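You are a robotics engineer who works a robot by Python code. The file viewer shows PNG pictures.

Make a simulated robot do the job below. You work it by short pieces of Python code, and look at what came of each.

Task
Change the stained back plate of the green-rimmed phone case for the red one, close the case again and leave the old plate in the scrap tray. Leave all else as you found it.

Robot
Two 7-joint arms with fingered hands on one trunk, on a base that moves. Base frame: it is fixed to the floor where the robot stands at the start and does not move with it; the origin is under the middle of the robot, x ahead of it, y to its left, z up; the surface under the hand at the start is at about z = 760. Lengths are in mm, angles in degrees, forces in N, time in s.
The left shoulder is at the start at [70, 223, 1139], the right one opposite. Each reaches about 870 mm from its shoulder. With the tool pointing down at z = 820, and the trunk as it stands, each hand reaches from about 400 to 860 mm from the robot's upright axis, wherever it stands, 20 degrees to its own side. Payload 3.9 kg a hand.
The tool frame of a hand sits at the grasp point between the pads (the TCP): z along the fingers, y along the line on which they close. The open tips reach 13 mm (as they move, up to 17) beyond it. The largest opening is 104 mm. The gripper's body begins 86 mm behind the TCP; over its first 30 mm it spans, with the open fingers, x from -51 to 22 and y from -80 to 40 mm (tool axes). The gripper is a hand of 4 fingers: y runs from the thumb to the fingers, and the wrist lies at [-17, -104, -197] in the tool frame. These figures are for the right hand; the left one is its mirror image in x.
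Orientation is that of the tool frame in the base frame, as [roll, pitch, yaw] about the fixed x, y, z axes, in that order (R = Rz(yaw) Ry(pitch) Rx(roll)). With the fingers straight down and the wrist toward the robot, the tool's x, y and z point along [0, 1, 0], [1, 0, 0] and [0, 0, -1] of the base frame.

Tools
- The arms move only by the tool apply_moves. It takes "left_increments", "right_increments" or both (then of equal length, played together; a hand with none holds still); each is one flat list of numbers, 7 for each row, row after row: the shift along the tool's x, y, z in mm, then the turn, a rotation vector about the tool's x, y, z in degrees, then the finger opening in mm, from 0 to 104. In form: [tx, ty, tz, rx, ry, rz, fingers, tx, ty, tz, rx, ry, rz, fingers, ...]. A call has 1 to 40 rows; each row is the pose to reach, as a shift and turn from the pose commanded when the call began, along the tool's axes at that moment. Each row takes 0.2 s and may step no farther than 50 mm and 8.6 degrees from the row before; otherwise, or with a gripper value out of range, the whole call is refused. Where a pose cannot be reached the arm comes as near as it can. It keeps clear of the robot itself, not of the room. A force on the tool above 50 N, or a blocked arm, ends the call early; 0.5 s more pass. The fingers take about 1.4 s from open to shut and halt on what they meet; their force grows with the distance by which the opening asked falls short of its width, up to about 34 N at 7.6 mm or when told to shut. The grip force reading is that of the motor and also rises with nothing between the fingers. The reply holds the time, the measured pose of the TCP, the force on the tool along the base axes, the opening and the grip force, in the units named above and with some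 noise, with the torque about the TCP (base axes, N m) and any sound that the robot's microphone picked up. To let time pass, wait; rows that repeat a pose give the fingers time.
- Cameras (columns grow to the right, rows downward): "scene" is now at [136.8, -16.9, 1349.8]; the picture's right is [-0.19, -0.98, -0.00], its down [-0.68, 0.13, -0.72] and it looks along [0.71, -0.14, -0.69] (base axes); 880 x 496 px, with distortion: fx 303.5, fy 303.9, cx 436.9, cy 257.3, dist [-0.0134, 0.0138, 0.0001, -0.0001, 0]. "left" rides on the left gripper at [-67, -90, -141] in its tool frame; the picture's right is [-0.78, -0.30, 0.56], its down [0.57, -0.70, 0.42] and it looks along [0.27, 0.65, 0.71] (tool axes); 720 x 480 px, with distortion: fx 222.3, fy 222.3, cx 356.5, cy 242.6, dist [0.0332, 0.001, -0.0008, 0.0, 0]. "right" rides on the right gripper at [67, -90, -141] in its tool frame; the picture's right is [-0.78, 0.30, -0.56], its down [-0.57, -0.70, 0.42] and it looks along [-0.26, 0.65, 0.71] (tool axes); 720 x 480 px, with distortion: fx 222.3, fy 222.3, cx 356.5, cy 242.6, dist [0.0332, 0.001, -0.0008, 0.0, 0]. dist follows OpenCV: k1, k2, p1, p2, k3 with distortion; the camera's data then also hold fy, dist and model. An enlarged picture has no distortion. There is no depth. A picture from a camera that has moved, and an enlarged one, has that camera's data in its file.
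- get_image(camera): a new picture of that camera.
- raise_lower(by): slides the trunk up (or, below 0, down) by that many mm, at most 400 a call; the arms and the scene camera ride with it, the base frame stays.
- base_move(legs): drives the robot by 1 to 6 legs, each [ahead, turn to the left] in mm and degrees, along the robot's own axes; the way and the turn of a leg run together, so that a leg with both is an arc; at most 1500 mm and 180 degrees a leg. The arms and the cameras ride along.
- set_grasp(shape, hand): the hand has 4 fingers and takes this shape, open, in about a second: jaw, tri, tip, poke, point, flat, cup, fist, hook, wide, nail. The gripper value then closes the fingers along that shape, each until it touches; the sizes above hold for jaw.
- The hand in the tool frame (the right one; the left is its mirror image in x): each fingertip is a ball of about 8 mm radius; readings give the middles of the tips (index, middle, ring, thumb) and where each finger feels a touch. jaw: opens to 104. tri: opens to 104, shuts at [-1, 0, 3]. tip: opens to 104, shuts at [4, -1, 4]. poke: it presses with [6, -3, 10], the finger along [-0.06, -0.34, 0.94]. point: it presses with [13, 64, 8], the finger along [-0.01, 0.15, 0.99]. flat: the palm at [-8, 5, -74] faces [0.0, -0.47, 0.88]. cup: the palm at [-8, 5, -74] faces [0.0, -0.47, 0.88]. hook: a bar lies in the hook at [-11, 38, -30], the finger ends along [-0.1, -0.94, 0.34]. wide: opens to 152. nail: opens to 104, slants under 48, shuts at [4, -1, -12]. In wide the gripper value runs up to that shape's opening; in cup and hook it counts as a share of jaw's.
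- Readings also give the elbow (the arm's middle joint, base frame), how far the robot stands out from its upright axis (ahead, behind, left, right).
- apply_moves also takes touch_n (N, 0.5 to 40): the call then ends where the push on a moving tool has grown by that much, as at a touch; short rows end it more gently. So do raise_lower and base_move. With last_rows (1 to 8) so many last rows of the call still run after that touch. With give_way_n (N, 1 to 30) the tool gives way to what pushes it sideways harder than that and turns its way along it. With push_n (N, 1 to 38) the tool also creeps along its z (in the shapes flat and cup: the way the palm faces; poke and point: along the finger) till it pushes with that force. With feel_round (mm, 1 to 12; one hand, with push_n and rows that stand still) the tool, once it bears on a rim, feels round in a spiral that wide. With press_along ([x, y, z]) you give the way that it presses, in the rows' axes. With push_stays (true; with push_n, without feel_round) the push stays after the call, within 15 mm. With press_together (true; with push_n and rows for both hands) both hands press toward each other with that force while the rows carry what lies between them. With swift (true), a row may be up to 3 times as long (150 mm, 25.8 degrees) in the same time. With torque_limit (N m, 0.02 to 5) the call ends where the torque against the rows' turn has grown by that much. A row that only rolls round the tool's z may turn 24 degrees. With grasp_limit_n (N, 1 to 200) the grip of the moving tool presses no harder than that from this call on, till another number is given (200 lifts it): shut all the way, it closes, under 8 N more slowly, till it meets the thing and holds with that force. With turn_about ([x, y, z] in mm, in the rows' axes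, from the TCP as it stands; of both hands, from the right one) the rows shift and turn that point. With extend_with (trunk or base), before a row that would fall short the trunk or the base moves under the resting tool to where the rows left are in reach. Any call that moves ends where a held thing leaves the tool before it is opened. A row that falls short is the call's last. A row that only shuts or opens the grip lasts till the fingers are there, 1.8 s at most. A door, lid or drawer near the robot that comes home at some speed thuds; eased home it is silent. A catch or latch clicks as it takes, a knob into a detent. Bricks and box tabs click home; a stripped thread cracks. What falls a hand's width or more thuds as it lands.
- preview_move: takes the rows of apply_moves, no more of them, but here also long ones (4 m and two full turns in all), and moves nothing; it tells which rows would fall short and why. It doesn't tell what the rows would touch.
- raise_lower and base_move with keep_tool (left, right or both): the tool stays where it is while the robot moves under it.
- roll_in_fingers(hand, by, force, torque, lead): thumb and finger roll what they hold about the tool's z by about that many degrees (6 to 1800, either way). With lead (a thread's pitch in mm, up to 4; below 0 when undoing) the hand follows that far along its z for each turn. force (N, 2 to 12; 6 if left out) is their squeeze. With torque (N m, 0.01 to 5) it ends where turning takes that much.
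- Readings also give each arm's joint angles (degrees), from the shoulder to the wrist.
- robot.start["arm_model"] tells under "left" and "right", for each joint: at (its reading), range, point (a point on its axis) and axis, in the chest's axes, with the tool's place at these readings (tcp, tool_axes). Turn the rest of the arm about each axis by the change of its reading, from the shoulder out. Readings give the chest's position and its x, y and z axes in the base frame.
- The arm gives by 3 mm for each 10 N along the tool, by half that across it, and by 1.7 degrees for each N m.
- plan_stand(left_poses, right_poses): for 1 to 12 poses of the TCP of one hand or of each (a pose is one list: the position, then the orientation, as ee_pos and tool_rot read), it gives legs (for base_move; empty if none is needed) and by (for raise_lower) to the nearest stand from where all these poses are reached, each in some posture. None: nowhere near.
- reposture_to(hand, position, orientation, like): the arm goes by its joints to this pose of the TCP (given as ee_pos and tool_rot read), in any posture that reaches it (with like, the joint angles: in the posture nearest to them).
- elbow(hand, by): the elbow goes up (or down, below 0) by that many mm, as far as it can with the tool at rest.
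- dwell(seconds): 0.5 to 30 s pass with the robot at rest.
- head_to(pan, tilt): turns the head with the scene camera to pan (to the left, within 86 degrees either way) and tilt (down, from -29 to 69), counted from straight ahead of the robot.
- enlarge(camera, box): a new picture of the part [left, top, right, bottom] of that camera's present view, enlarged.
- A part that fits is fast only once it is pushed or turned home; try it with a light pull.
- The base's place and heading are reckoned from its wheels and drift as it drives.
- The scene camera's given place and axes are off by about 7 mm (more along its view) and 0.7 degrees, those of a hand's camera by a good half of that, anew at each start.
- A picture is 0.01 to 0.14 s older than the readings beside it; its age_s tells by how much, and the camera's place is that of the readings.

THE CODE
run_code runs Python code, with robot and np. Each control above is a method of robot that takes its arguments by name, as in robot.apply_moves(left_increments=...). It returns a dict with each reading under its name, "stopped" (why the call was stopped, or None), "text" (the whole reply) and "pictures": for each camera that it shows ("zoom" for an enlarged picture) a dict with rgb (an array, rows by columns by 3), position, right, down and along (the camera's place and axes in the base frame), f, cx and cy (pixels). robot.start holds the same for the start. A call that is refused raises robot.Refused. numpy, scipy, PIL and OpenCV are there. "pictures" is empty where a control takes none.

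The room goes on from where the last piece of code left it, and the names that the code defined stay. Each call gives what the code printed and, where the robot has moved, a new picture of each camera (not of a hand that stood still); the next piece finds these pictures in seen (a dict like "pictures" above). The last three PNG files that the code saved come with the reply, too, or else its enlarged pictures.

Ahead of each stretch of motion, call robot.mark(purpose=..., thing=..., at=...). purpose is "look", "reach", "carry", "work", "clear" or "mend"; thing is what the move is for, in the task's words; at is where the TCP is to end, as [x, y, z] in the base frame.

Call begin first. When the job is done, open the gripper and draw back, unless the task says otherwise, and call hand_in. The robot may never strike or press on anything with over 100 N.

Request:
begin()

```text
The code runs in /workdir/runs/start0.
time: 0.0
left_ee_pos: [434.7, 44.0, 887.4]
left_tool_rot: [-180.0, 0.0, 90.1]
left_contact_force: [0.2, -0.3, -0.4]
left_wrist_torque: [-0.01, 0.0, -0.01]
left_grip_width: 103.6
left_grip_force: 0.1
left_shape: jaw
left_fingertips: [[-11.4, 59.2, 3.5], [10.6, 60.1, 3.9], [35.3, 60.1, -0.7], [-0.4, -60.1, 0.3]]
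left_joint angles: [1.3, -6.6, -40.8, 128.6, -27.8, -102.0, 26.6]
left_elbow: [99.6, 168.9, 852.2]
right_ee_pos: [446.0, -347.5, 974.5]
right_tool_rot: [-180.0, 0.0, 89.9]
right_contact_force: [-0.2, -0.7, 0.2]
right_wrist_torque: [-0.04, 0.02, 0.0]
right_grip_width: 103.7
right_grip_force: 0.1
right_shape: jaw
right_fingertips: [[11.4, 58.8, 3.6], [-10.7, 60.0, 4.1], [-34.9, 58.9, -0.1], [-0.2, -60.1, 0.6]]
right_joint angles: [-4.2, 48.6, 17.4, 142.2, 48.5, -96.2, 27.4]
right_elbow: [76.9, -445.9, 954.4]
trunk travel left (down, up): [-591.0, 349.0]
robot x, y, heading: [2.1, -1.9, -0.1]
stands out: [523.0, 235.0, 284.0, 526.0]
chest position: [0.6, 0.6, 1139.2]
chest axes: [[1.0, 0.0, -0.0001], [0.0, 1.0, 0.0001], [0.0001, -0.0001, 1.0]]
head pan, tilt: [-10.9, 43.7]
at 0 s; pictures: scene, right, left
```

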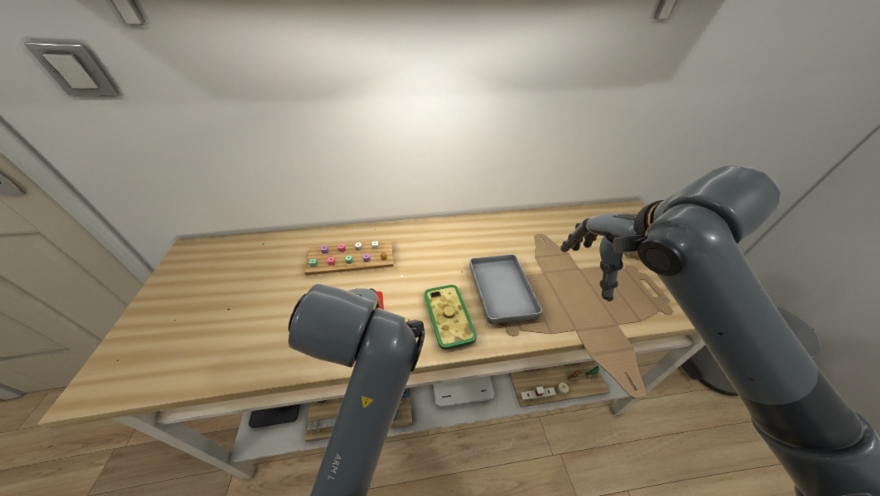

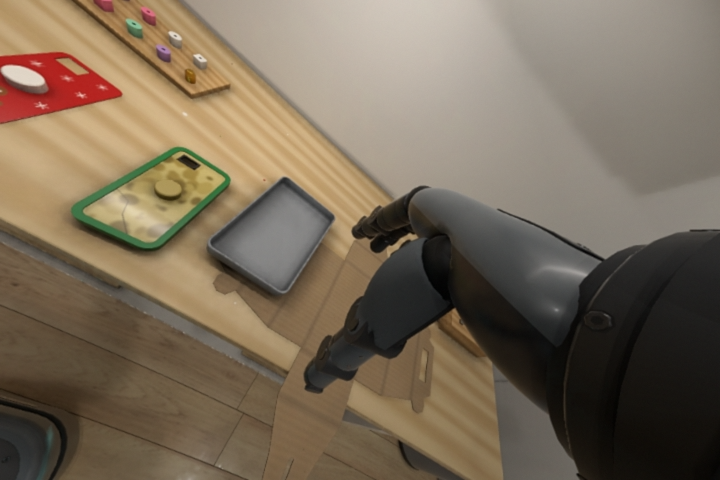

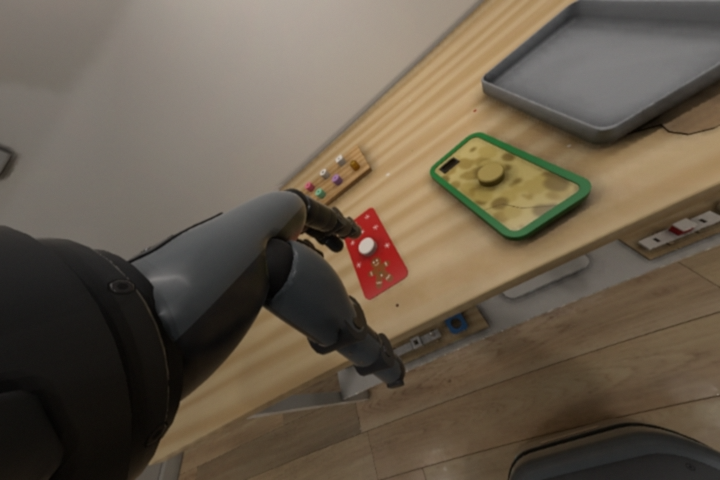

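```python
print(robot.start.keys())
for k,v in robot.start['pictures'].items():
    print(k,{a:b for a,b in v.items() if a!='rgb'})
r=robot.enlarge(camera='scene',box=[400,270,510,360])
r2=robot.enlarge(camera='left',box=[420,115,600,250])
r3=robot.enlarge(camera='right',box=[60,130,240,265])
print(r['text'])
print({a:b for a,b in r['pictures']['zoom'].items() if a!='rgb'})
```

```text
dict_keys(['stopped', 'text', 'time', 'left_ee_pos', 'left_tool_rot', 'left_contact_force', 'left_wrist_torque', 'left_grip_width', 'left_grip_force', 'left_shape', 'left_fingertips', 'left_joint angles', 'left_elbow', 'right_ee_pos', 'right_tool_rot', 'right_contact_force', 'right_wrist_torque', 'right_grip_width', 'right_grip_force', 'right_shape', 'right_fingertips', 'right_joint angles', 'right_elbow', 'trunk travel left (down, up)', 'robot x, y, heading', 'stands out', 'chest position', 'chest axes', 'head pan, tilt', 'pictures', 'arm_model'])
scene {'position': array([ 136.8,  -16.9, 1349.8]), 'right': array([-1.897e-01, -9.818e-01, -1.000e-04]), 'down': array([-0.6783,  0.1312, -0.723 ]), 'along': array([ 0.7099, -0.1371, -0.6909]), 'f': 303.5, 'cx': 436.9, 'cy': 257.3, 'fy': 303.9, 'dist': array([-0.0134,  0.0138,  0.0001, -0.0001,  0.    ]), 'model': 'radial', 'age_s': 0.045}
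right {'position': array([ 355.2, -278.9, 1115.2]), 'right': array([ 0.2979, -0.7754,  0.5569]), 'down': array([-0.7002, -0.574 , -0.4246]), 'along': array([ 0.6489, -0.2634, -0.7138]), 'f': 222.3, 'cx': 356.5, 'cy': 242.6, 'fy': 222.3, 'dist': array([ 0.0332,  0.001 , -0.0008,  0.    ,  0.    ]), 'model': 'radial', 'age_s': 0.028}
left {'position': array([ 344.6,  -22.7, 1028.9]), 'right': array([-0.2962, -0.7753, -0.5578]), 'down': array([-0.7017,  0.5728, -0.4235]), 'along': array([ 0.648 ,  0.2659, -0.7138]), 'f': 222.3, 'cx': 356.5, 'cy': 242.6, 'fy': 222.3, 'dist': array([ 0.0332,  0.001 , -0.0008,  0.    ,  0.    ]), 'model': 'radial', 'age_s': 0.025}
5.52 times; it has an f, cx and cy of its own
{'position': array([ 136.8,  -16.9, 1349.8]), 'right': array([-1.897e-01, -9.818e-01, -1.000e-04]), 'down': array([-0.6783,  0.1312, -0.723 ]), 'along': array([ 0.7099, -0.1371, -0.6909]), 'f': 1676.1, 'cx': 339.6, 'cy': -70.3, 'age_s': 0.045}
at 0 s; pictures: 002_zoom.png, 003_zoom.png, 004_zoom.png
```

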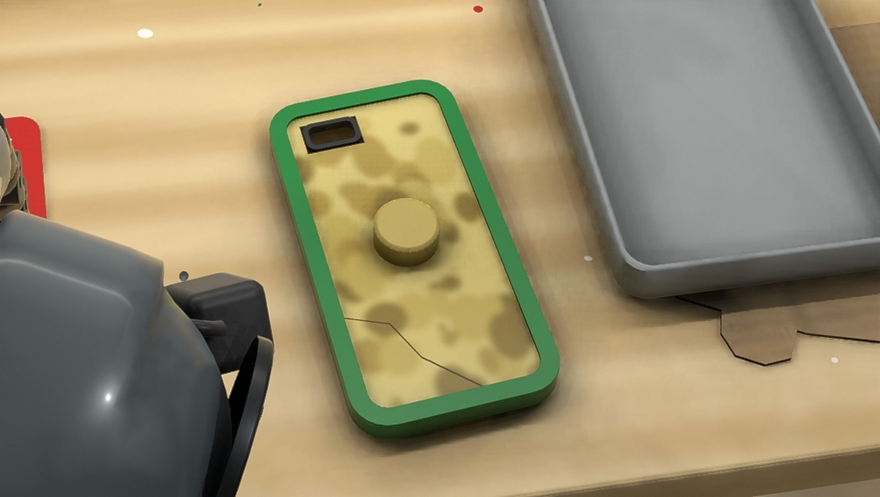

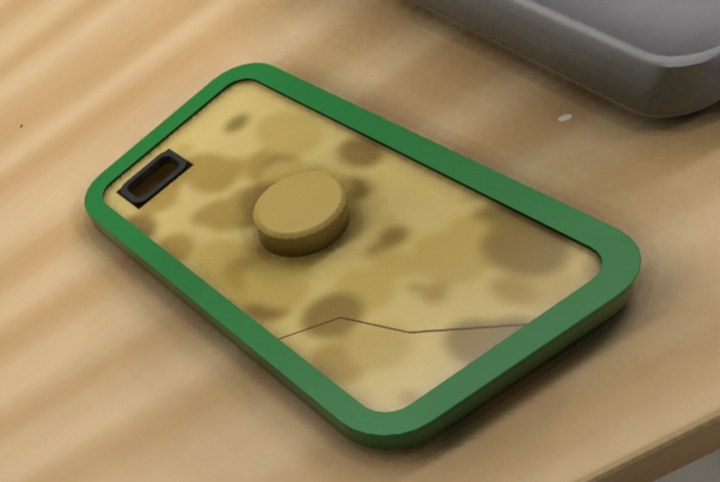

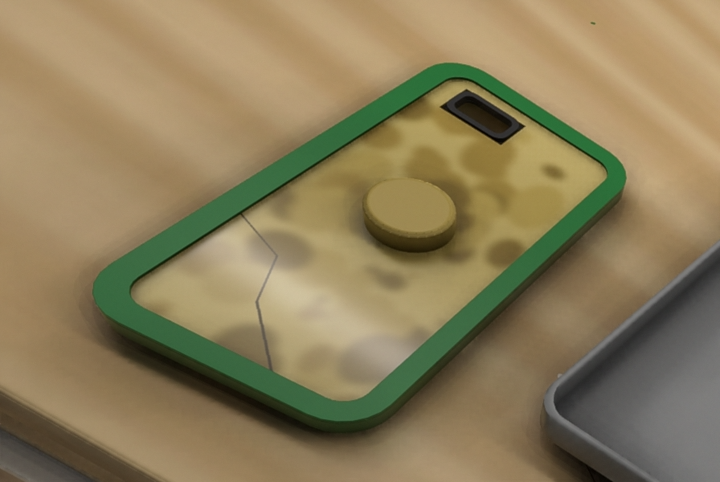

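```python
Z={}
Z['s_case']=r['pictures']['zoom'];Z['l_case']=r2['pictures']['zoom'];Z['r_case']=r3['pictures']['zoom']
a=robot.enlarge(camera='left',box=[480,165,600,245]);Z['l_near']=a['pictures']['zoom']
a=robot.enlarge(camera='left',box=[320,200,470,300]);Z['l_red']=a['pictures']['zoom']
a=robot.enlarge(camera='right',box=[0,35,150,135]);Z['r_red']=a['pictures']['zoom']
```

```text
at 0 s; pictures: 005_zoom.png, 006_zoom.png, 007_zoom.png
```

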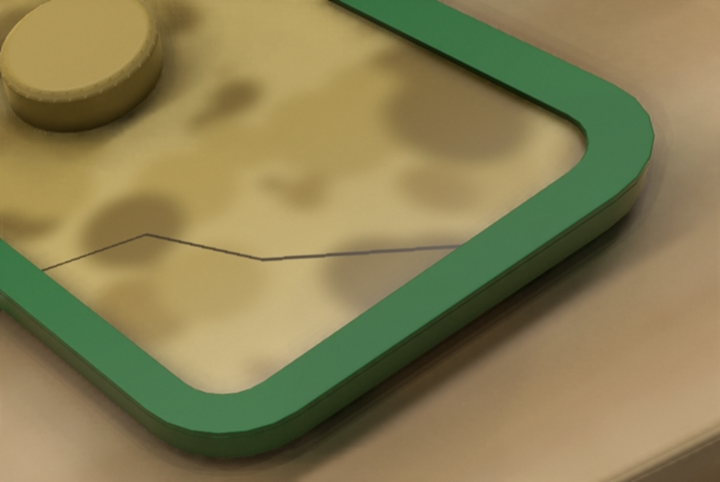

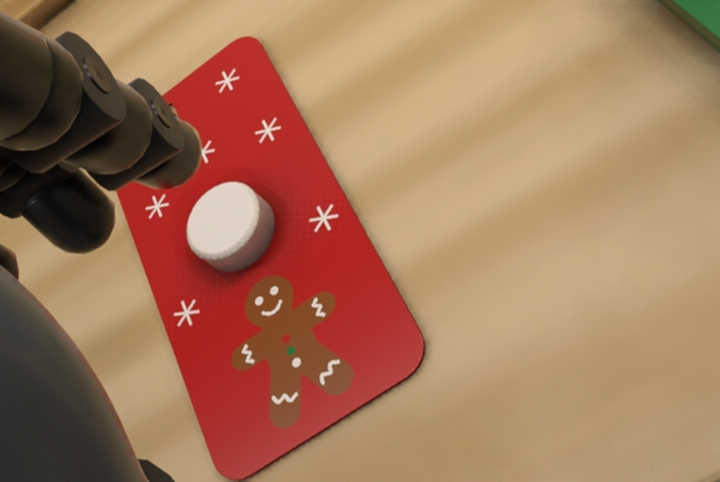

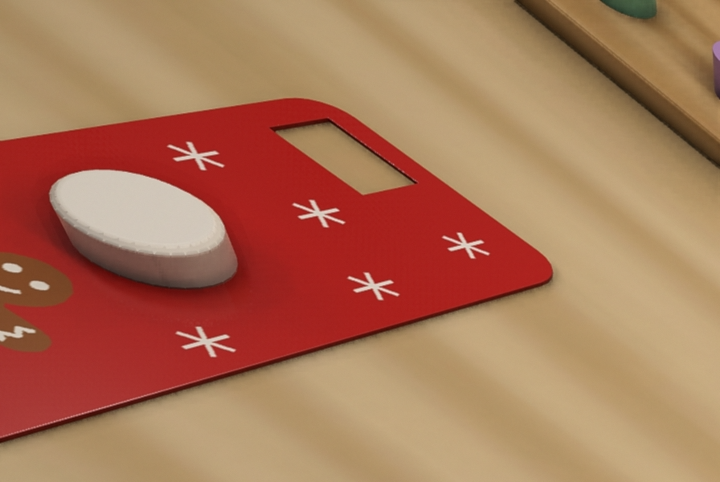

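```python
import cv2, numpy as np
from scipy.spatial.transform import Rotation as Rot
from PIL import Image, ImageDraw
np.set_printoptions(precision=2,suppress=True,linewidth=150)
def ray(c,u,v):
    if 'dist' in c and c.get('dist') is not None:
        K=np.array([[c['f'],0,c['cx']],[0,c.get('fy',c['f']),c['cy']],[0,0,1.]])
        x,y=cv2.undistortPoints(np.array([[[u,v]]],float),K,np.array(c['dist'],float)).ravel()
    else:
        x=(u-c['cx'])/c['f'];y=(v-c['cy'])/c['f']
    d=np.array(c['along'])+x*np.array(c['right'])+y*np.array(c['down'])
    return np.array(c['position'],float),d/np.linalg.norm(d)
def onz(c,u,v,z):
    o,d=ray(c,u,v);return o+d*(z-o[2])/d[2]
def tri(*obs):
    A=np.zeros((3,3));b=np.zeros(3);R=[]
    for c,u,v in obs:
        o,d=ray(c,u,v);M=np.eye(3)-np.outer(d,d);A+=M;b+=M@o;R.append((o,M))
    p=np.linalg.solve(A,b)
    return p,[round(float(np.linalg.norm(M@(p-o))),1) for o,M in R]
def proj(c,P):
    P=np.atleast_2d(np.array(P,float))-np.array(c['position'])
    X=np.stack([P@np.array(c['right']),P@np.array(c['down']),P@np.array(c['along'])],1)
    x=X[:,0]/X[:,2];y=X[:,1]/X[:,2]
    if c.get('dist') is not None:
        k1,k2,p1,p2,k3=c['dist'];r2=x*x+y*y;s=1+k1*r2+k2*r2**2+k3*r2**3
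        x,y=x*s+2*p1*x*y+p2*(r2+2*x*x),y*s+p1*(r2+2*y*y)+2*p2*x*y
    return np.stack([c['f']*x+c['cx'],c.get('fy',c['f'])*y+c['cy']],1)
S,L,R_=Z['s_case'],Z['l_case'],Z['r_case']
print('knob top',tri((S,406,224),(L,300,204),(R_,409,207)), tri((L,300,204),(R_,409,207)))
print('crack1',tri((S,390,324),(L,341,318),(R_,276,256)), tri((L,341,318),(R_,276,256)))
print('crack2',tri((S,422,357),(L,409,332),(R_,257,301)), tri((L,409,332),(R_,257,301)))
print('cam c1',tri((S,301,126),(L,117,191),(R_,466,89)))
print('cam c2',tri((S,357,116),(L,170,150),(R_,524,126)))
print('cam c3',tri((S,364,143),(L,192,165),(R_,501,144)))
print('cam c4',tri((S,308,153),(L,138,208),(R_,441,106)))
print('speck red',tri((S,478,9),(robot.start['pictures']['left'],474.5,110),(robot.start['pictures']['right'],264,179.5)))
print('speck white',tri((S,588,258),(L,565,118)))
print('green speck',tri((S,259,4),(L,21,126),(R_,593,23)))
LR,RR=Z['l_red'],Z['r_red']
print('red knob',tri((LR,224,218),(RR,139,211)))
for a,b in [((227,80),(466,246)),((268,130),(374,286)),((323,218),(206,342)),((156,206),(196,156))]:
    print('flake',tri((LR,*a),(RR,*b)))
```

```text
knob top (array([ 530.16, -121.39,  789.57]), [5.1, 3.5, 1.6]) (array([ 528.45, -121.42,  787.54]), [0.9, 0.9])
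crack1 (array([ 491.61, -106.28,  780.08]), [4.7, 3.3, 1.6]) (array([ 490.38, -106.05,  777.24]), [0.8, 0.8])
crack2 (array([ 474.91, -115.21,  780.31]), [4.5, 3.1, 1.6]) (array([ 473.78, -114.97,  777.32]), [0.6, 0.6])
cam c1 (array([597.78, -89.45, 778.18]), [5.3, 3.9, 1.6])
cam c2 (array([ 599.35, -114.35,  777.41]), [5.3, 4.2, 1.3])
cam c3 (array([ 585.08, -114.88,  776.95]), [4.7, 3.5, 1.3])
cam c4 (array([583.35, -90.07, 777.76]), [4.9, 3.6, 1.3])
speck red (array([ 663.52, -186.93,  766.  ]), [4.7, 3.3, 1.6])
speck white (array([ 515.1 , -195.32,  768.53]), [4.2, 4.2])
green speck (array([687.25, -84.72, 764.2 ]), [5.5, 4.1, 1.9])
red knob (array([555.8 ,  57.51, 781.15]), [2.0, 2.0])
flake (array([617.35,  39.33, 767.9 ]), [1.7, 1.7])
flake (array([586.05,  34.72, 768.4 ]), [1.7, 1.7])
flake (array([542.04,  32.23, 769.16]), [1.4, 1.4])
flake (array([588.12,  81.95, 768.94]), [1.7, 1.7])
at 0 s; pictures: none, as the robot has not moved
```

```python
a=robot.enlarge(camera='scene',box=[440,190,700,350]);Z['s_tray']=a['pictures']['zoom']
a=robot.enlarge(camera='scene',box=[230,340,650,470])
a=robot.enlarge(camera='right',box=[180,160,390,300]);Z['r_tray']=a['pictures']['zoom']
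```

```text
at 0 s; pictures: 008_zoom.png, 009_zoom.png, 010_zoom.png
```

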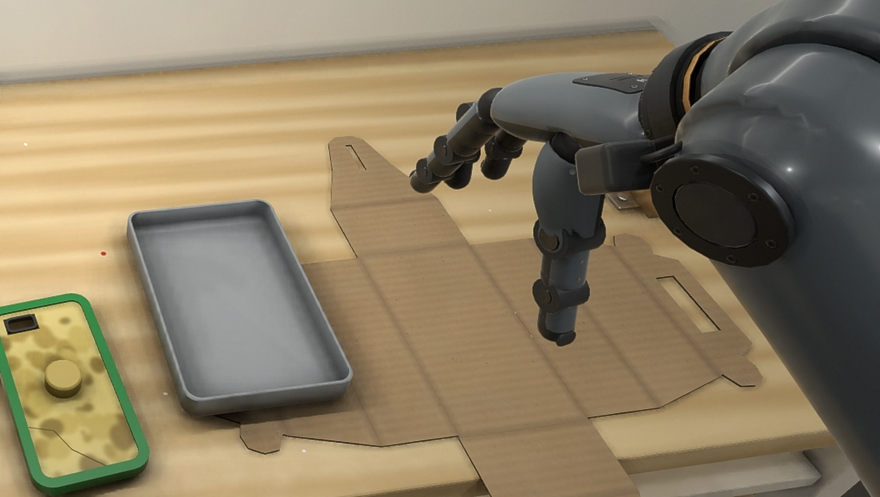

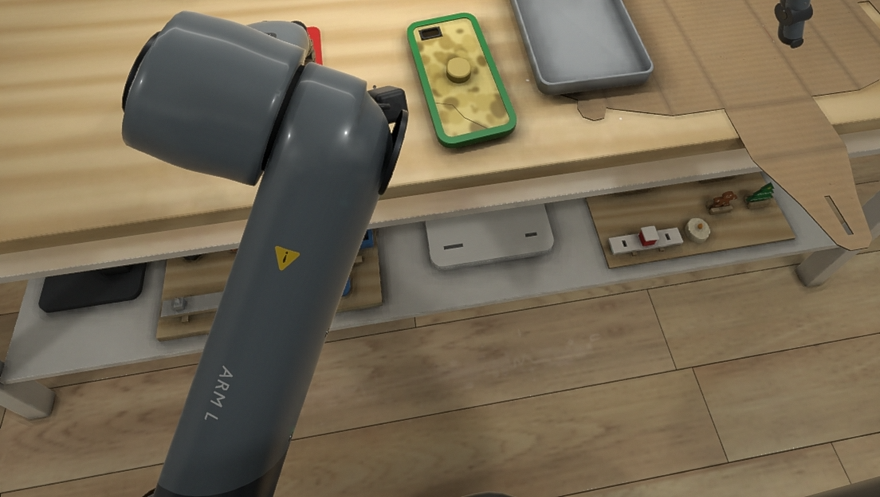

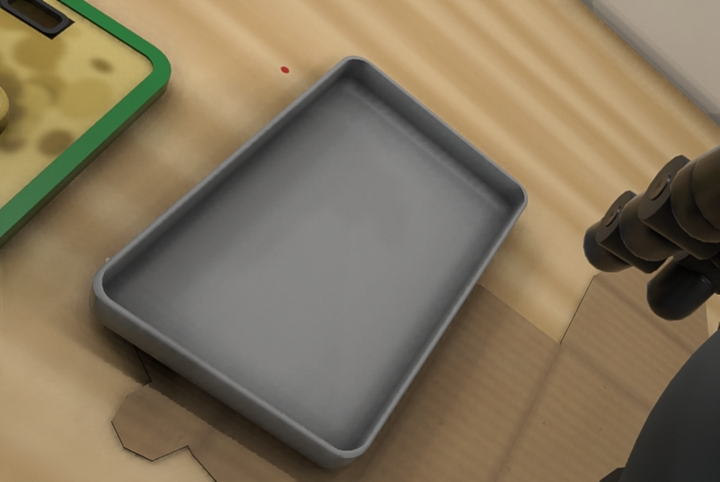

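```python
a=robot.enlarge(camera='left',box=[420,120,540,200]);Z['l_far']=a['pictures']['zoom']
a=robot.enlarge(camera='right',box=[60,180,180,260]);Z['r_near']=a['pictures']['zoom']
a=robot.enlarge(camera='right',box=[130,135,250,215]);Z['r_far']=a['pictures']['zoom']
print(robot.start['arm_model'])
```

```text
{'left': {'at': [1.34, -6.65, -40.75, 128.56, -27.76, -101.95, 26.64], 'range': [[-66.0, 170.0], [-23.0, 147.0], [-147.0, 147.0], [2.0, 144.0], [-164.0, 164.0], [-115.0, 115.0], [-172.0, 172.0]], 'point': [[69.9, 153.7, 0.1], [70.4, 223.2, 0.1], [72.2, 213.1, -86.1], [98.9, 170.2, -284.3], [176.0, 107.5, -230.3], [331.1, 60.8, -53.5], [364.1, 60.8, -97.4]], 'axis': [[0.0, -0.9554, -0.2954], [0.9997, -0.0069, 0.0224], [-0.0214, 0.116, 0.993], [-0.6598, -0.7479, 0.0731], [-0.574, 0.4388, -0.6914], [-0.3579, -0.8938, -0.2701], [-0.6017, -0.0005, 0.7988]], 'slides': [False, False, False, False, False, False, False], 'tcp': [435.5, 44.1, -250.1], 'tool_axes': [[-0.0003, 1.0, 0.0004], [1.0, 0.0003, -0.0002], [-0.0002, 0.0004, -1.0]]}, 'right': {'at': [-4.19, 48.64, 17.37, 142.17, 48.53, -96.15, 27.43], 'range': [[-66.0, 170.0], [-23.0, 147.0], [-147.0, 147.0], [2.0, 144.0], [-164.0, 164.0], [-115.0, 115.0], [-172.0, 172.0]], 'point': [[69.9, -153.4, 0.1], [68.4, -222.9, 0.2], [63.0, -287.9, -57.0], [79.1, -446.2, -185.6], [170.4, -415.0, -126.7], [341.4, -363.4, 33.3], [374.5, -363.4, -10.6]], 'axis': [[0.0, -0.9553, 0.2956], [-0.9973, 0.0216, 0.0698], [-0.0623, -0.7499, -0.6586], [-0.2614, -0.6246, 0.7359], [0.64, 0.4586, 0.6165], [0.3683, -0.8873, 0.2777], [0.6019, -0.0001, -0.7986]], 'slides': [False, False, False, False, False, False, False], 'tcp': [445.8, -346.6, -163.3], 'tool_axes': [[-0.0005, 1.0, -0.0004], [1.0, 0.0005, 0.0001], [0.0001, -0.0004, -1.0]]}}
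at 0 s; pictures: 011_zoom.png, 012_zoom.png, 013_zoom.png
```

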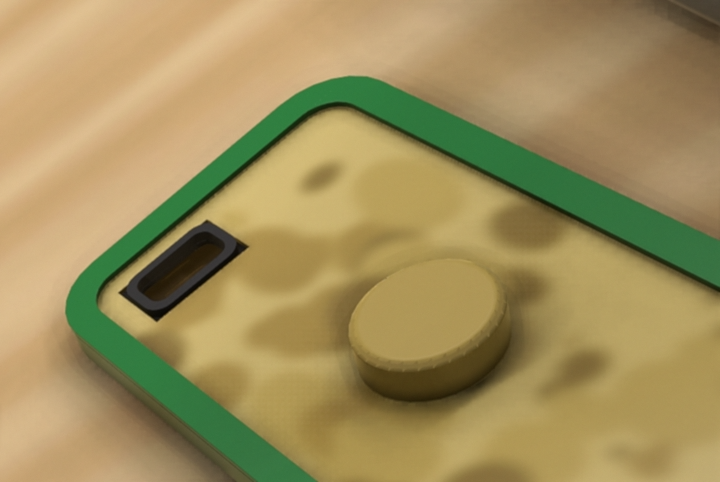

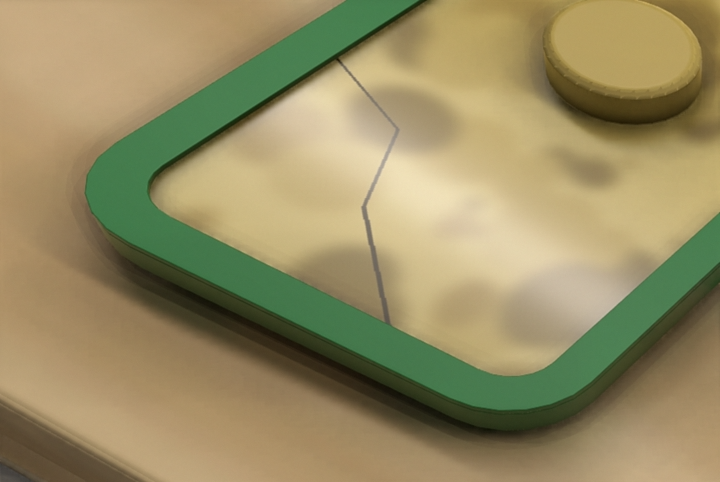

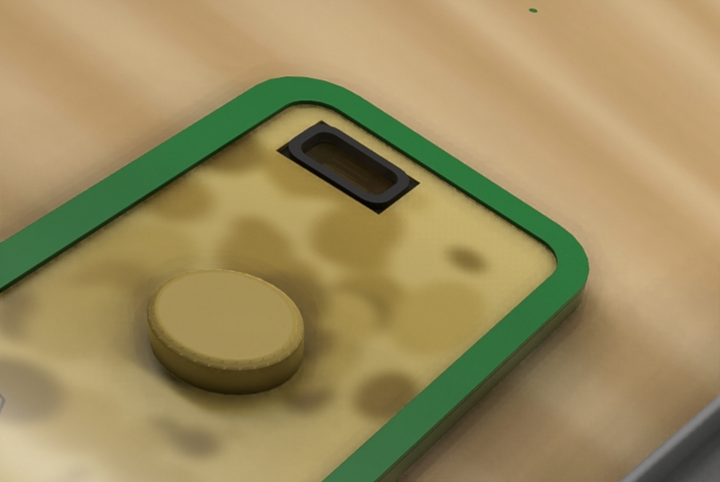

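```python
def RM(rpy): return Rot.from_euler('xyz',rpy,degrees=True).as_matrix()
def pose(st,h): return np.array(st[h+'_ee_pos'],float),RM(st[h+'_tool_rot'])
def tipsW(st,h):
    p,R=pose(st,h);return p+np.array(st[h+'_fingertips'])@R.T
def drawballs(c,P,rad=8,img=None):
    im=Image.fromarray(c['rgb']).convert('RGB') if img is None else img
    d=ImageDraw.Draw(im)
    for p in P:
        v=p-np.array(c['position']);v/=np.linalg.norm(v)
        a=np.cross(v,[0,0,1]);a/=np.linalg.norm(a);b=np.cross(v,a)
        pts=proj(c,[p+rad*(np.cos(t)*a+np.sin(t)*b) for t in np.linspace(0,2*np.pi,40)])
        d.line([tuple(q) for q in pts],fill=(255,255,0))
    return im
st0=robot.start
Z['r_tips']=robot.enlarge(camera='right',box=[200,190,515,400])['pictures']['zoom']
Z['l_tips']=robot.enlarge(camera='left',box=[200,190,515,400])['pictures']['zoom']
Z['s_tips']=robot.enlarge(camera='scene',box=[520,220,680,310])['pictures']['zoom']
drawballs(Z['r_tips'],tipsW(st0,'right')).save('a.png')
drawballs(Z['l_tips'],tipsW(st0,'left')).save('b.png')
drawballs(Z['s_tips'],tipsW(st0,'right')).save('c.png')
```

```text
at 0 s; pictures: a.png, b.png, c.png
```

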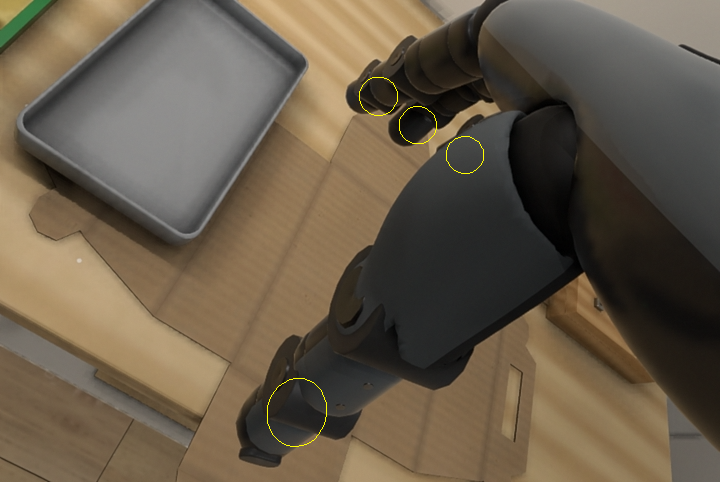

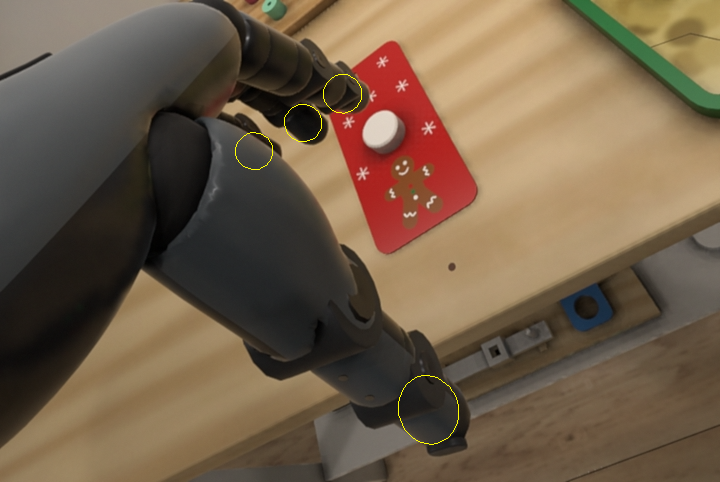

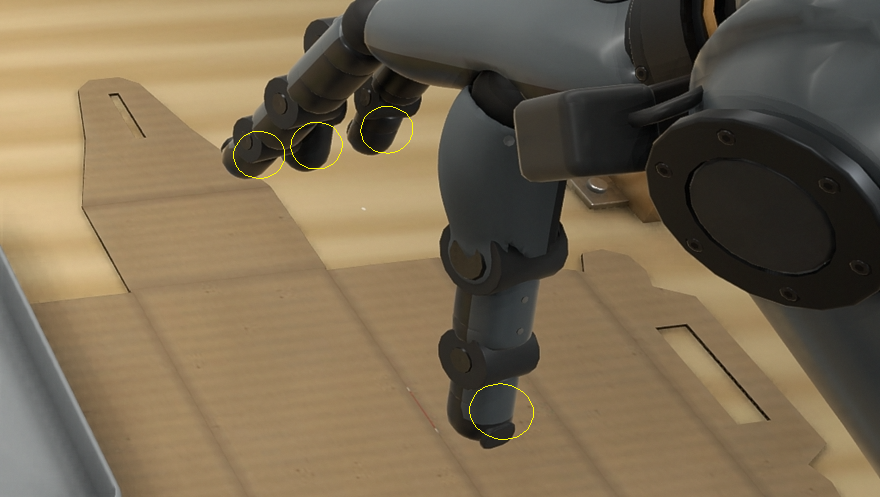

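```python
from scipy.optimize import least_squares
P0=st0['pictures']
def rect(c,x0,x1,y0,y1,z,s=4):
    # top-down: image up = +x, image left = +y
    xs=np.arange(x1,x0,-1/s);ys=np.arange(y1,y0,-1/s)
    X,Y=np.meshgrid(xs,ys,indexing='ij')
    uv=proj(c,np.stack([X.ravel(),Y.ravel(),np.full(X.size,z)],1)).astype(np.float32)
    return cv2.remap(c['rgb'],uv[:,0].reshape(X.shape),uv[:,1].reshape(X.shape),cv2.INTER_CUBIC)
def corr(c,d):
    # d: 3 shift (mm) + 3 rot (deg) in camera axes
    Rc=np.stack([c['right'],c['down'],c['along']],1)
    U,_,Vt=np.linalg.svd(Rc);Rc=U@Vt
    R2=Rc@Rot.from_rotvec(np.radians(d[3:])).as_matrix()
    o=dict(c);o['position']=np.array(c['position'])+Rc@d[:3];o['right'],o['down'],o['along']=R2.T
    return o
OBS=[] # (camname, pic, pointname, u, v)
def add(n,*l):
    for cam,pic,u,v in l: OBS.append((cam,pic,n,u,v))
add('knob',('scene',S,406,224),('left',L,300,204),('right',R_,409,207))
add('p_cr1',('scene',S,390,324),('left',L,341,318),('right',R_,276,256),('left',Z['l_near'],147,235),('right',Z['r_near'],398,130))
add('p_cr2',('scene',S,422,357),('left',L,409,332),('right',R_,257,301),('left',Z['l_near'],263,259.5),('right',Z['r_near'],364,207))
add('p_c1',('scene',S,301,126),('left',Z['l_far'],119,292),('right',Z['r_far'],321,121))
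add('p_c2',('scene',S,357,116),('left',Z['l_far'],206,220),('right',Z['r_far'],420,183))
add('p_c3',('scene',S,364,143),('left',Z['l_far'],249,246),('right',Z['r_far'],381,214))
add('p_c4',('scene',S,308,153),('left',Z['l_far'],157,321),('right',Z['r_far'],276,150))
add('t_red',('scene',S,478,9),('left',P0['left'],474.5,110),('right',Z['r_tray'],285,70))
add('t_wh',('scene',S,588,258),('left',L,565,118))
add('t_gr',('scene',S,259,4),('left',L,21,126),('right',Z['r_far'],533,10))
add('t_big',('scene',S,145,33),('left',P0['left'],388,174.5),('right',P0['right'],184,114))
add('t_w2',('scene',S,835,360),('right',Z['r_tips'],79,260))
add('rknob',('left',LR,224,218),('right',RR,139,211))
for i,(a,b) in enumerate([((227,80),(466,246)),((268,130),(374,286)),((323,218),(206,342)),((156,206),(196,156))]):
    add('r_f%d'%i,('left',LR,*a),('right',RR,*b))
def BA(OBS,ztab=760,sz=2.0,extra=None):
    names=sorted({o[2] for o in OBS});cams=['scene','left','right']
    init=[]
    for n in names:
        ob=[(o[1],o[3],o[4]) for o in OBS if o[2]==n];init.append(tri(*ob)[0])
    x0=np.r_[np.zeros(18),[760,770,761.5],np.ravel(init)]
    sig={'scene':np.r_[4,4,6,.45,.45,.45],'left':np.r_[2.3,2.3,3.5,.25,.25,.25],'right':np.r_[2.3,2.3,3.5,.25,.25,.25]}
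    def f(x):
        D={c:x[6*i:6*i+6] for i,c in enumerate(cams)};zt,zp,zr=x[18:21];PT=dict(zip(names,x[21:].reshape(-1,3)))
        r=[];cache={}
        for cam,pic,n,u,v in OBS:
            k=id(pic)
            if k not in cache: cache[k]=corr(pic,D[cam])
            r+=list((proj(cache[k],PT[n])[0]-[u,v])/(1.0 if pic['f']>400 else 0.6))
        for c in cams: r+=list(D[c]/sig[c])
        for n in names:
            if n.startswith('t_'): r.append((PT[n][2]-zt)/0.2)
            if n.startswith('p_'): r.append((PT[n][2]-zp)/0.2)
            if n.startswith('r_'): r.append((PT[n][2]-zr)/0.2)
        r.append((zt-ztab)/sz);r.append((zr-zt-1.4)/0.5)
        if extra: r+=extra(PT,zt,zp,zr)
        return np.array(r)
    s=least_squares(f,x0,loss='soft_l1',f_scale=2)
    x=s.x
    D={c:x[6*i:6*i+6] for i,c in enumerate(cams)};PT=dict(zip(names,x[21:].reshape(-1,3)))
    res=f(x)[:2*len(OBS)].reshape(-1,2)
    return D,PT,x[18:21],res
D,PT,zs,res=BA(OBS)
print(D,zs);print(np.abs(res).max(1))
for k,v in PT.items(): print(k,v)
ims=[rect(corr(Z[k],D[c]),430,630,-180,-60,zs[1]+1.2,3.5) for k,c in [('s_case','scene'),('l_case','left'),('r_case','right')]]
Image.fromarray(np.hstack(ims)).save('a.png')
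```

```text
{'scene': array([-2.78,  1.88, -3.43, -0.34,  0.31, -0.16]), 'left': array([-0.96, -0.71,  0.15,  0.07, -0.07,  0.04]), 'right': array([-0.03,  1.83,  4.01,  0.22,  0.18, -0.12])} [760.88 771.99 762.38]
[0.93 0.33 0.39 0.45 0.14 0.74 0.06 0.42 0.64 0.5  0.44 0.23 0.25 0.87 0.23 0.4  1.72 0.74 0.35 1.44 0.41 0.94 0.39 0.32 0.27 0.51 1.12 0.34 0.47
 0.29 0.75 0.24 0.36 0.61 0.54 0.94 0.15 0.33 0.74 0.7  0.33 0.23 0.27 0.26 0.37 0.37 0.41 0.37]
knob [ 532.4  -122.91  783.32]
p_c1 [600.53 -90.19 772.03]
p_c2 [ 602.34 -115.48  771.92]
p_c3 [ 587.09 -116.67  771.89]
p_c4 [585.17 -91.01 772.05]
p_cr1 [ 494.3  -107.59  772.  ]
p_cr2 [ 477.23 -116.67  772.06]
r_f0 [623.12  40.65 762.39]
r_f1 [591.73  36.15 762.39]
r_f2 [547.44  33.81 762.37]
r_f3 [594.15  84.54 762.38]
rknob [561.46  59.71 774.6 ]
t_big [679.23 -29.16 760.9 ]
t_gr [688.1  -85.8  760.84]
t_red [ 665.54 -189.15  760.88]
t_w2 [ 451.37 -281.23  760.88]
t_wh [ 516.78 -198.57  760.89]
at 0 s; pictures: a.png
```

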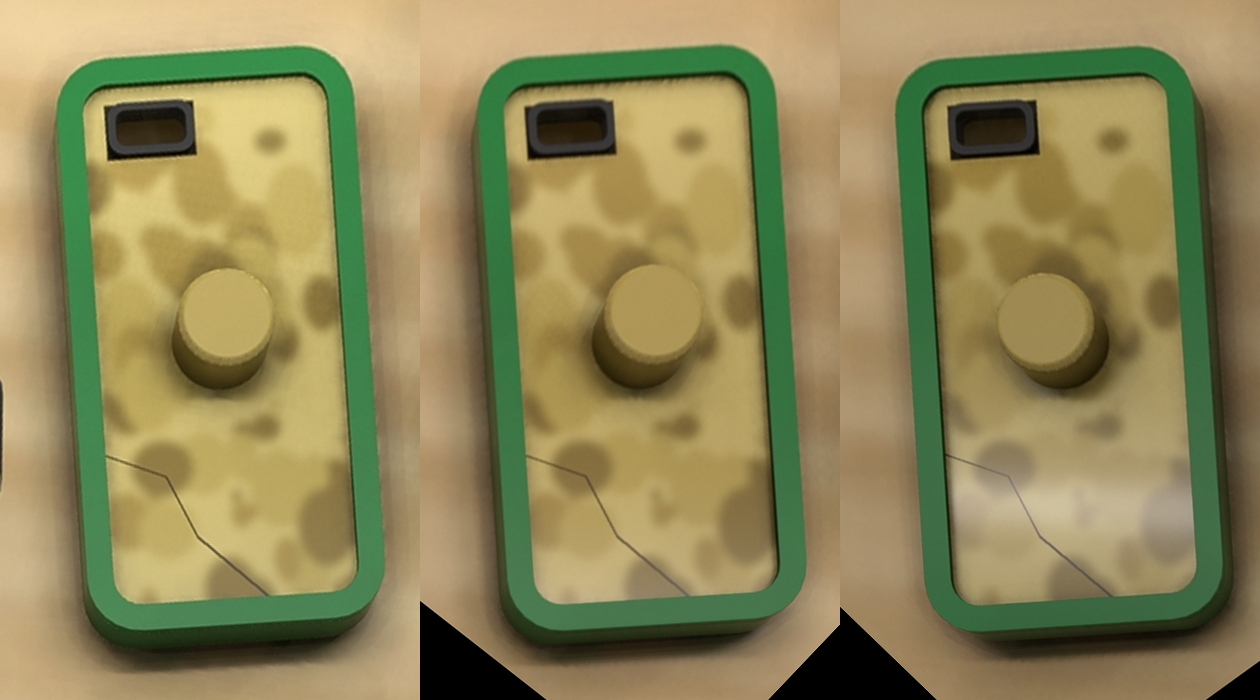

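```python
from scipy.ndimage import map_coordinates, gaussian_filter
def rrect(cx,cy,yaw,Lx,Wy,r,z,n=14,nc=6,normals=False):
    pts=[];nr=[]
    a,b=Lx/2-r,Wy/2-r
    cs=[(a,b),(-a,b),(-a,-b),(a,-b)]
    for i,(x,y) in enumerate(cs):
        for t in np.linspace(i*np.pi/2,(i+1)*np.pi/2,nc):
            pts.append((x+r*np.cos(t),y+r*np.sin(t)));nr.append((np.cos(t),np.sin(t)))
        x2,y2=cs[(i+1)%4];t=(i+1)*np.pi/2
        for s in np.linspace(0,1,n+2)[1:-1]:
            pts.append((x+(x2-x)*s+r*np.cos(t),y+(y2-y)*s+r*np.sin(t)));nr.append((np.cos(t),np.sin(t)))
    c,s=np.cos(np.radians(yaw)),np.sin(np.radians(yaw));M=np.array([[c,s],[-s,c]])
    p=np.array(pts)@M+[cx,cy];P=np.c_[p,np.full(len(p),z)]
    if normals: return P,np.c_[np.array(nr)@M,np.zeros(len(p))]
    return P
def overlay(c,curves,scale=1,cols=None):
    im=Image.fromarray(c['rgb']).convert('RGB')
    if scale!=1: im=im.resize((int(im.width*scale),int(im.height*scale)),Image.BICUBIC)
    d=ImageDraw.Draw(im);cols=cols or [(255,0,255),(0,255,255),(255,255,0),(255,255,255),(255,128,0)]
    for i,P in enumerate(curves):
        q=(proj(c,np.vstack([P,P[:1]]))+.5)*scale-.5
        d.line([tuple(x) for x in q],fill=cols[i%len(cols)])
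    return im
def feat(c,kind):
    a=c['rgb'].astype(float);s=a.sum(2)+30
    if kind=='green': return (a[...,1]-a[...,0])/s
    if kind=='red': return (a[...,0]-a[...,1])/s
    if kind=='dark': return -a.mean(2)/255
    if kind=='lum': return a.mean(2)/255
def edges(c,F,P,N,rng=3,sign=-1,thr=0.03):
    # search along normals for the strongest step in F; returns pixel of the edge
    ts=np.arange(-rng,rng+.01,.1);out=[]
    for i,(p,n) in enumerate(zip(P,N)):
        uv=proj(c,p+ts[:,None]*n)
        if uv.min()<2 or uv[:,0].max()>F.shape[1]-3 or uv[:,1].max()>F.shape[0]-3: continue
        v=map_coordinates(F,[uv[:,1],uv[:,0]],order=1);g=sign*np.gradient(gaussian_filter(v,2))
        k=g.argmax()
        if 2<k<len(ts)-3 and sign*(v[min(k+8,len(v)-1)]-v[max(k-8,0)])>thr: out.append((i,uv[k]))
    return out
def sdf_rr(p,cx,cy,yaw,Lx,Wy,r):
    c,s=np.cos(np.radians(yaw)),np.sin(np.radians(yaw));d=p[:,:2]-[cx,cy]
    q=np.abs(np.c_[d@[c,s],d@[-s,c]])-[Lx/2-r,Wy/2-r]
    return np.linalg.norm(np.maximum(q,0),axis=1)+np.minimum(q.max(1),0)-r
def onzs(c,uv,z): return np.array([onz(c,u,v,z) for u,v in uv])
def rays(c,uv):
    rr=[ray(c,u,v) for u,v in uv];return rr[0][0],np.array([r[1] for r in rr])
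def hitz(o,d,z): return o+d*((z-o[2])/d[:,2])[:,None]
cs=[corr(Z[k],D[c]) for k,c in [('s_case','scene'),('l_case','left'),('r_case','right')]]
x=np.array([532.4,-122.9,3.6,163,85,14,773.5,765])
for it in range(3):
    data=[]
    for c in cs:
        F=feat(c,'green')
        P,N=rrect(*x[:6],x[6],normals=True);far=np.einsum('ij,ij->i',N,P-c['position'])/np.linalg.norm(P-c['position'],axis=1)
        e=edges(c,F,P[far>.1],N[far>.1]);data.append((6,*rays(c,[q[1] for q in e])))
        P,N=rrect(*x[:6],x[7],normals=True)
        e=edges(c,F,P[far<-.3],N[far<-.3],thr=.02);data.append((7,*rays(c,[q[1] for q in e])))
    din=[]
    for c in cs:
        F=feat(c,'green');P,N=rrect(*x[:3],147.5,69,7,x[6],normals=True);far=np.einsum('ij,ij->i',N,P-c['position'])/np.linalg.norm(P-c['position'],axis=1)
        e=edges(c,F,P[far<-.05],N[far<-.05],sign=1);din.append(rays(c,[q[1] for q in e]))
    def f(y):
        return np.concatenate([sdf_rr(hitz(o,d,y[k]),*y[:6]) for k,o,d in data]+[sdf_rr(hitz(o,d,y[6]),*y[:3],*y[8:11]) for o,d in din]+[[(y[6]-773.5)/.5]])
    s=least_squares(f,np.r_[x[:8],147.5,69,7],loss='soft_l1',f_scale=.2);x=s.x;print(x,np.median(np.abs(s.fun)))
rim=x.copy()
c=corr(Z['l_near'],D['left'])
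overlay(c,[rrect(*x[:6],x[6]),rrect(*x[:6],x[7]),rrect(*x[:3],*x[8:11],x[6])],1.5).save('a.png')
# red plate
cr=[corr(Z['l_red'],D['left']),corr(Z['r_red'],D['right'])]
ims=[rect(c,465,665,0,120,zs[2],3.5) for c in cr]
Image.fromarray(np.hstack(ims)).save('b.png')
ct=[corr(Z['s_tray'],D['scene']),corr(Z['r_tray'],D['right'])]
print([tri((ct[0],*a),(ct[1],*b)) for a,b in [((130,213),(352,58)),((265,202),(526,196)),((351,381),(348,457)),((188,399),(96,290))]])
ims=[rect(c,470,700,-350,-180,781,3) for c in ct]
Image.fromarray(np.hstack(ims)).save('c.png')
```

```text
[ 532.51 -122.85    3.7   163.66   84.92   15.63  774.08  764.92  148.07   70.37    8.26] 0.06383678055041564
[ 532.49 -122.84    3.71  163.6    84.86   15.52  774.14  764.9   148.08   70.39    8.28] 0.07762547792180641
[ 532.51 -122.84    3.71  163.58   84.87   15.55  774.13  764.85  148.11   70.36    8.26] 0.08720898963028922
[(array([ 680.56, -214.67,  787.75]), [1.9, 1.9]), (array([ 679.33, -336.96,  782.73]), [0.1, 0.1]), (array([ 487.04, -326.93,  785.06]), [0.6, 0.6]), (array([ 495.68, -207.18,  780.54]), [0.9, 0.9])]
at 0 s; pictures: a.png, b.png, c.png
```

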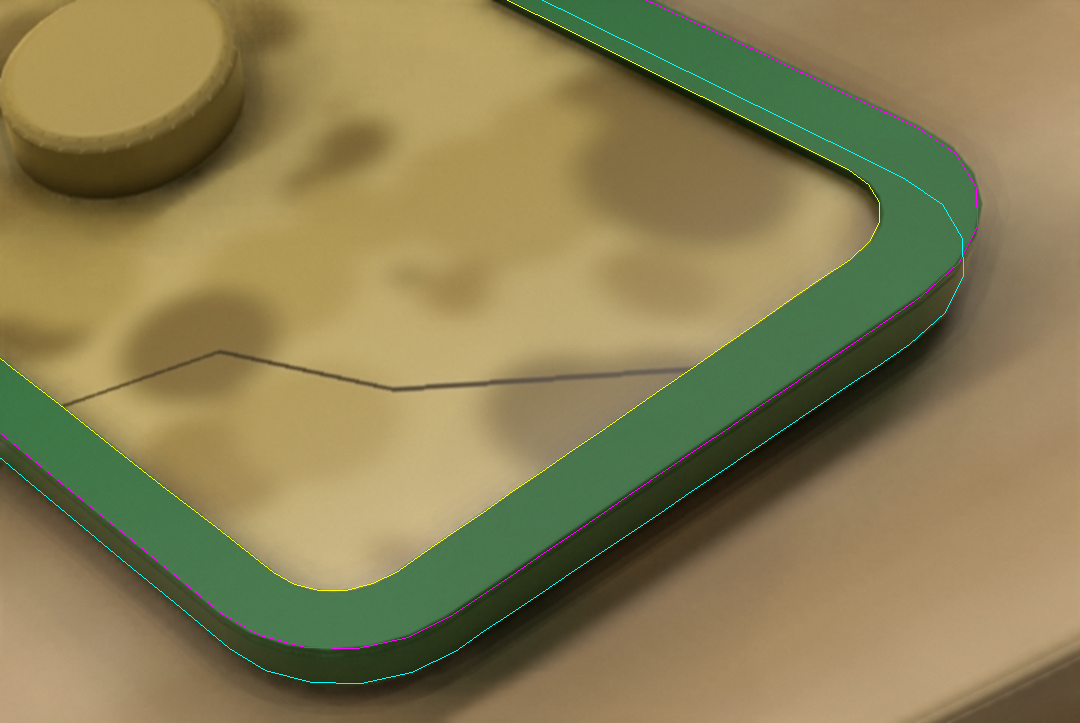

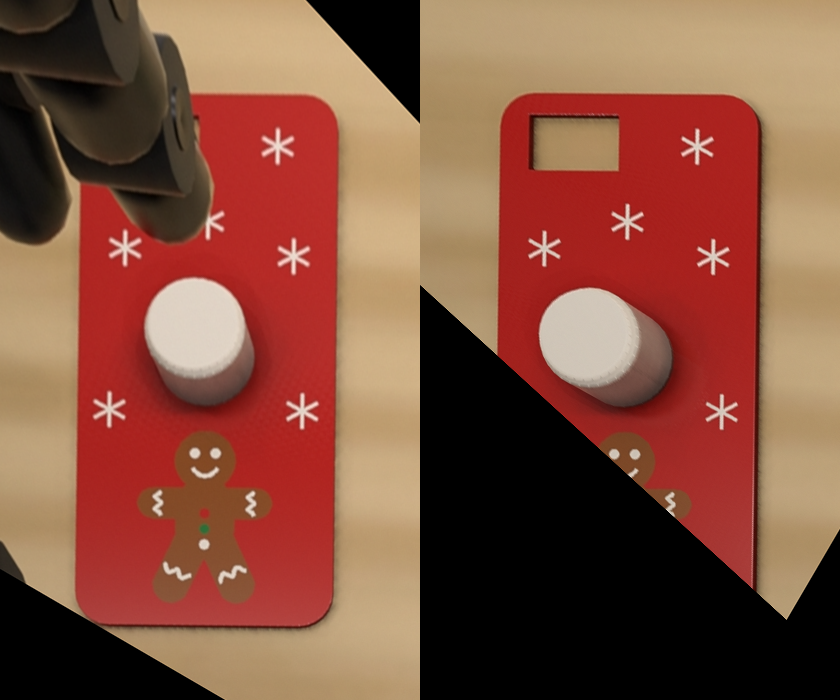

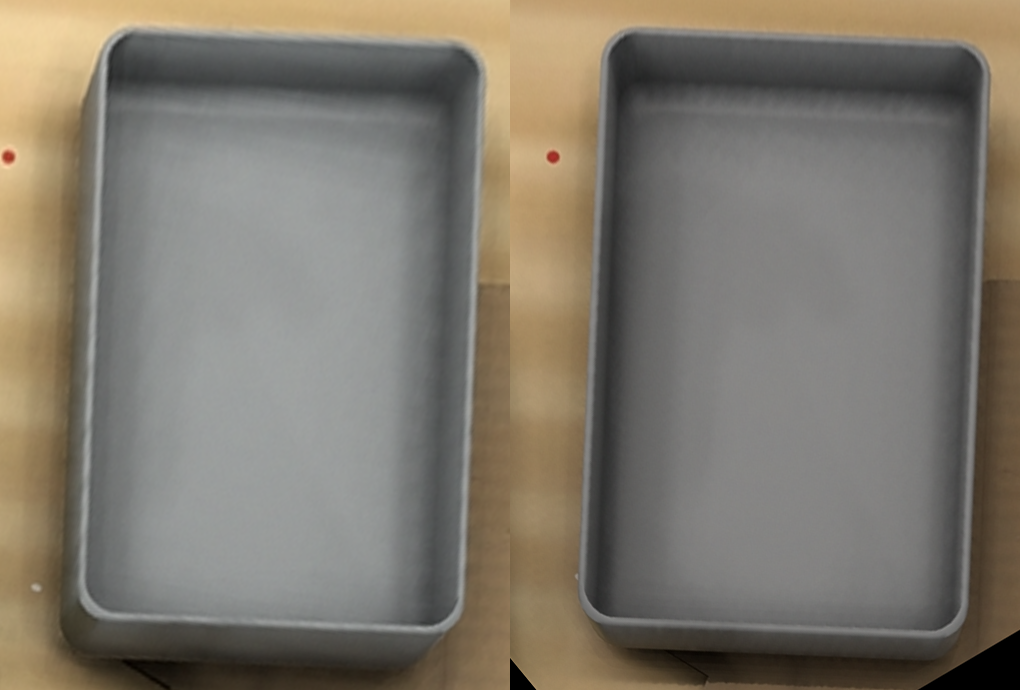

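```python
from scipy.spatial.transform import Slerp
from scipy.interpolate import CubicSpline, PchipInterpolator
ST=dict(st0)
def upd(r,show=True):
    global ST
    ST.update({k:v for k,v in r.items() if k not in('pictures',)})
    if show: print(r['text'])
    return r
def Rdown(yaw,tilt=0,roll=0):
    # yaw as in tool_rot; tilt>0: fingers point toward tool +y (wrist leans back and down); roll about tool y
    return RM([180,0,yaw])@Rot.from_euler('x',-tilt,degrees=True).as_matrix()@Rot.from_euler('y',roll,degrees=True).as_matrix()
def rows_from(p0,R0,poses):
    out=[]
    for p,R,g in poses:
        out+=list(R0.T@(np.array(p)-p0))+list(np.degrees(Rot.from_matrix(R0.T@R).as_rotvec()))+[float(g)]
    return [float(v) for v in out]
def dense(wps,m=400):
    P=np.array([w[0] for w in wps],float);Rs=Rot.from_matrix([w[1] for w in wps]);G=np.array([w[2] for w in wps],float)
    ang=np.degrees((Rs[:-1].inv()*Rs[1:]).magnitude())
    seg=np.maximum(np.maximum(np.linalg.norm(np.diff(P,axis=0),axis=1),ang*3),1e-3)
    s=np.r_[0,np.cumsum(seg**.8)];s/=s[-1];u=np.linspace(0,1,m)
    RV=(Rs[0].inv()*Rs).as_rotvec()
    Pp=PchipInterpolator(s,P)(u);Rr=Rs[0]*Rot.from_rotvec(PchipInterpolator(s,RV)(u));Gg=np.interp(u,s,G)
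    c=np.r_[0,np.cumsum(np.maximum(np.maximum(np.linalg.norm(np.diff(Pp,axis=0),axis=1)/50,np.degrees((Rr[:-1].inv()*Rr[1:]).magnitude())/8.6),1e-6))]
    return Pp,Rr,Gg,c
def ease(n,a=.25):
    t=np.linspace(0,1,n+1)[1:];v=1/(1-a)
    return np.where(t<a,v*t*t/(2*a),np.where(t>1-a,1-v*(1-t)**2/(2*a),v*(t-a/2)))
def nrows(wps,speed=.85): return max(2,int(np.ceil(dense(wps)[3][-1]/speed/.75)))
def path(wps,n=None,speed=.85):
    Pp,Rr,Gg,c=dense(wps);n=n or nrows(wps,speed)
    idx=np.interp(ease(n)*c[-1],c,np.arange(len(c)))
    sl=Slerp(np.arange(len(c)),Rr)
    return [(np.array([np.interp(i,np.arange(len(c)),Pp[:,k]) for k in range(3)]),sl(min(i,len(c)-1)).as_matrix(),float(np.interp(i,np.arange(len(c)),Gg))) for i in idx]
robot.mark(purpose='reach',thing='green rim of the phone case (left hand), stained back plate to hold down (right hand)',at=[540,-122,775])
upd(robot.set_grasp(shape='tri',hand='left'),False)
upd(robot.set_grasp(shape='poke',hand='right'))
```

```text
time: 2.5
left_ee_pos: [434.7, 44.0, 887.4]
left_tool_rot: [-180.0, 0.0, 90.1]
left_contact_force: [-0.9, -0.3, 0.5]
left_wrist_torque: [0.01, 0.0, 0.02]
left_grip_width: 103.7
left_grip_force: 0.2
left_shape: tri
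left_fingertips: [[-11.4, 59.2, 3.5], [10.6, 60.1, 3.9], [30.2, -6.6, -54.4], [-0.4, -60.1, 0.3]]
left_joint angles: [1.3, -6.6, -40.8, 128.6, -27.8, -102.0, 26.6]
left_elbow: [99.6, 168.9, 852.2]
right_ee_pos: [445.9, -347.6, 974.6]
right_tool_rot: [-180.0, 0.0, 89.9]
right_contact_force: [-0.7, 0.8, 0.1]
right_wrist_torque: [0.02, -0.04, 0.02]
right_grip_width: 0.0
right_grip_force: 0.1
right_shape: poke
right_fingertips: [[7.4, 2.2, 3.7], [-10.9, -2.9, -44.1], [-30.2, -7.4, -49.9], [11.7, -0.6, -36.0]]
right_joint angles: [-4.2, 48.6, 17.4, 142.2, 48.5, -96.1, 27.4]
right_elbow: [76.9, -445.9, 954.4]
trunk travel left (down, up): [-591.0, 349.0]
robot x, y, heading: [2.1, -1.9, -0.1]
stands out: [513.0, 235.0, 284.0, 526.0]
chest position: [0.5, 0.5, 1139.2]
chest axes: [[1.0, 0.0, 0.0], [0.0, 1.0, 0.0001], [0.0, -0.0001, 1.0]]
head pan, tilt: [-10.9, 43.7]
at 2 s; pictures: scene, right
```

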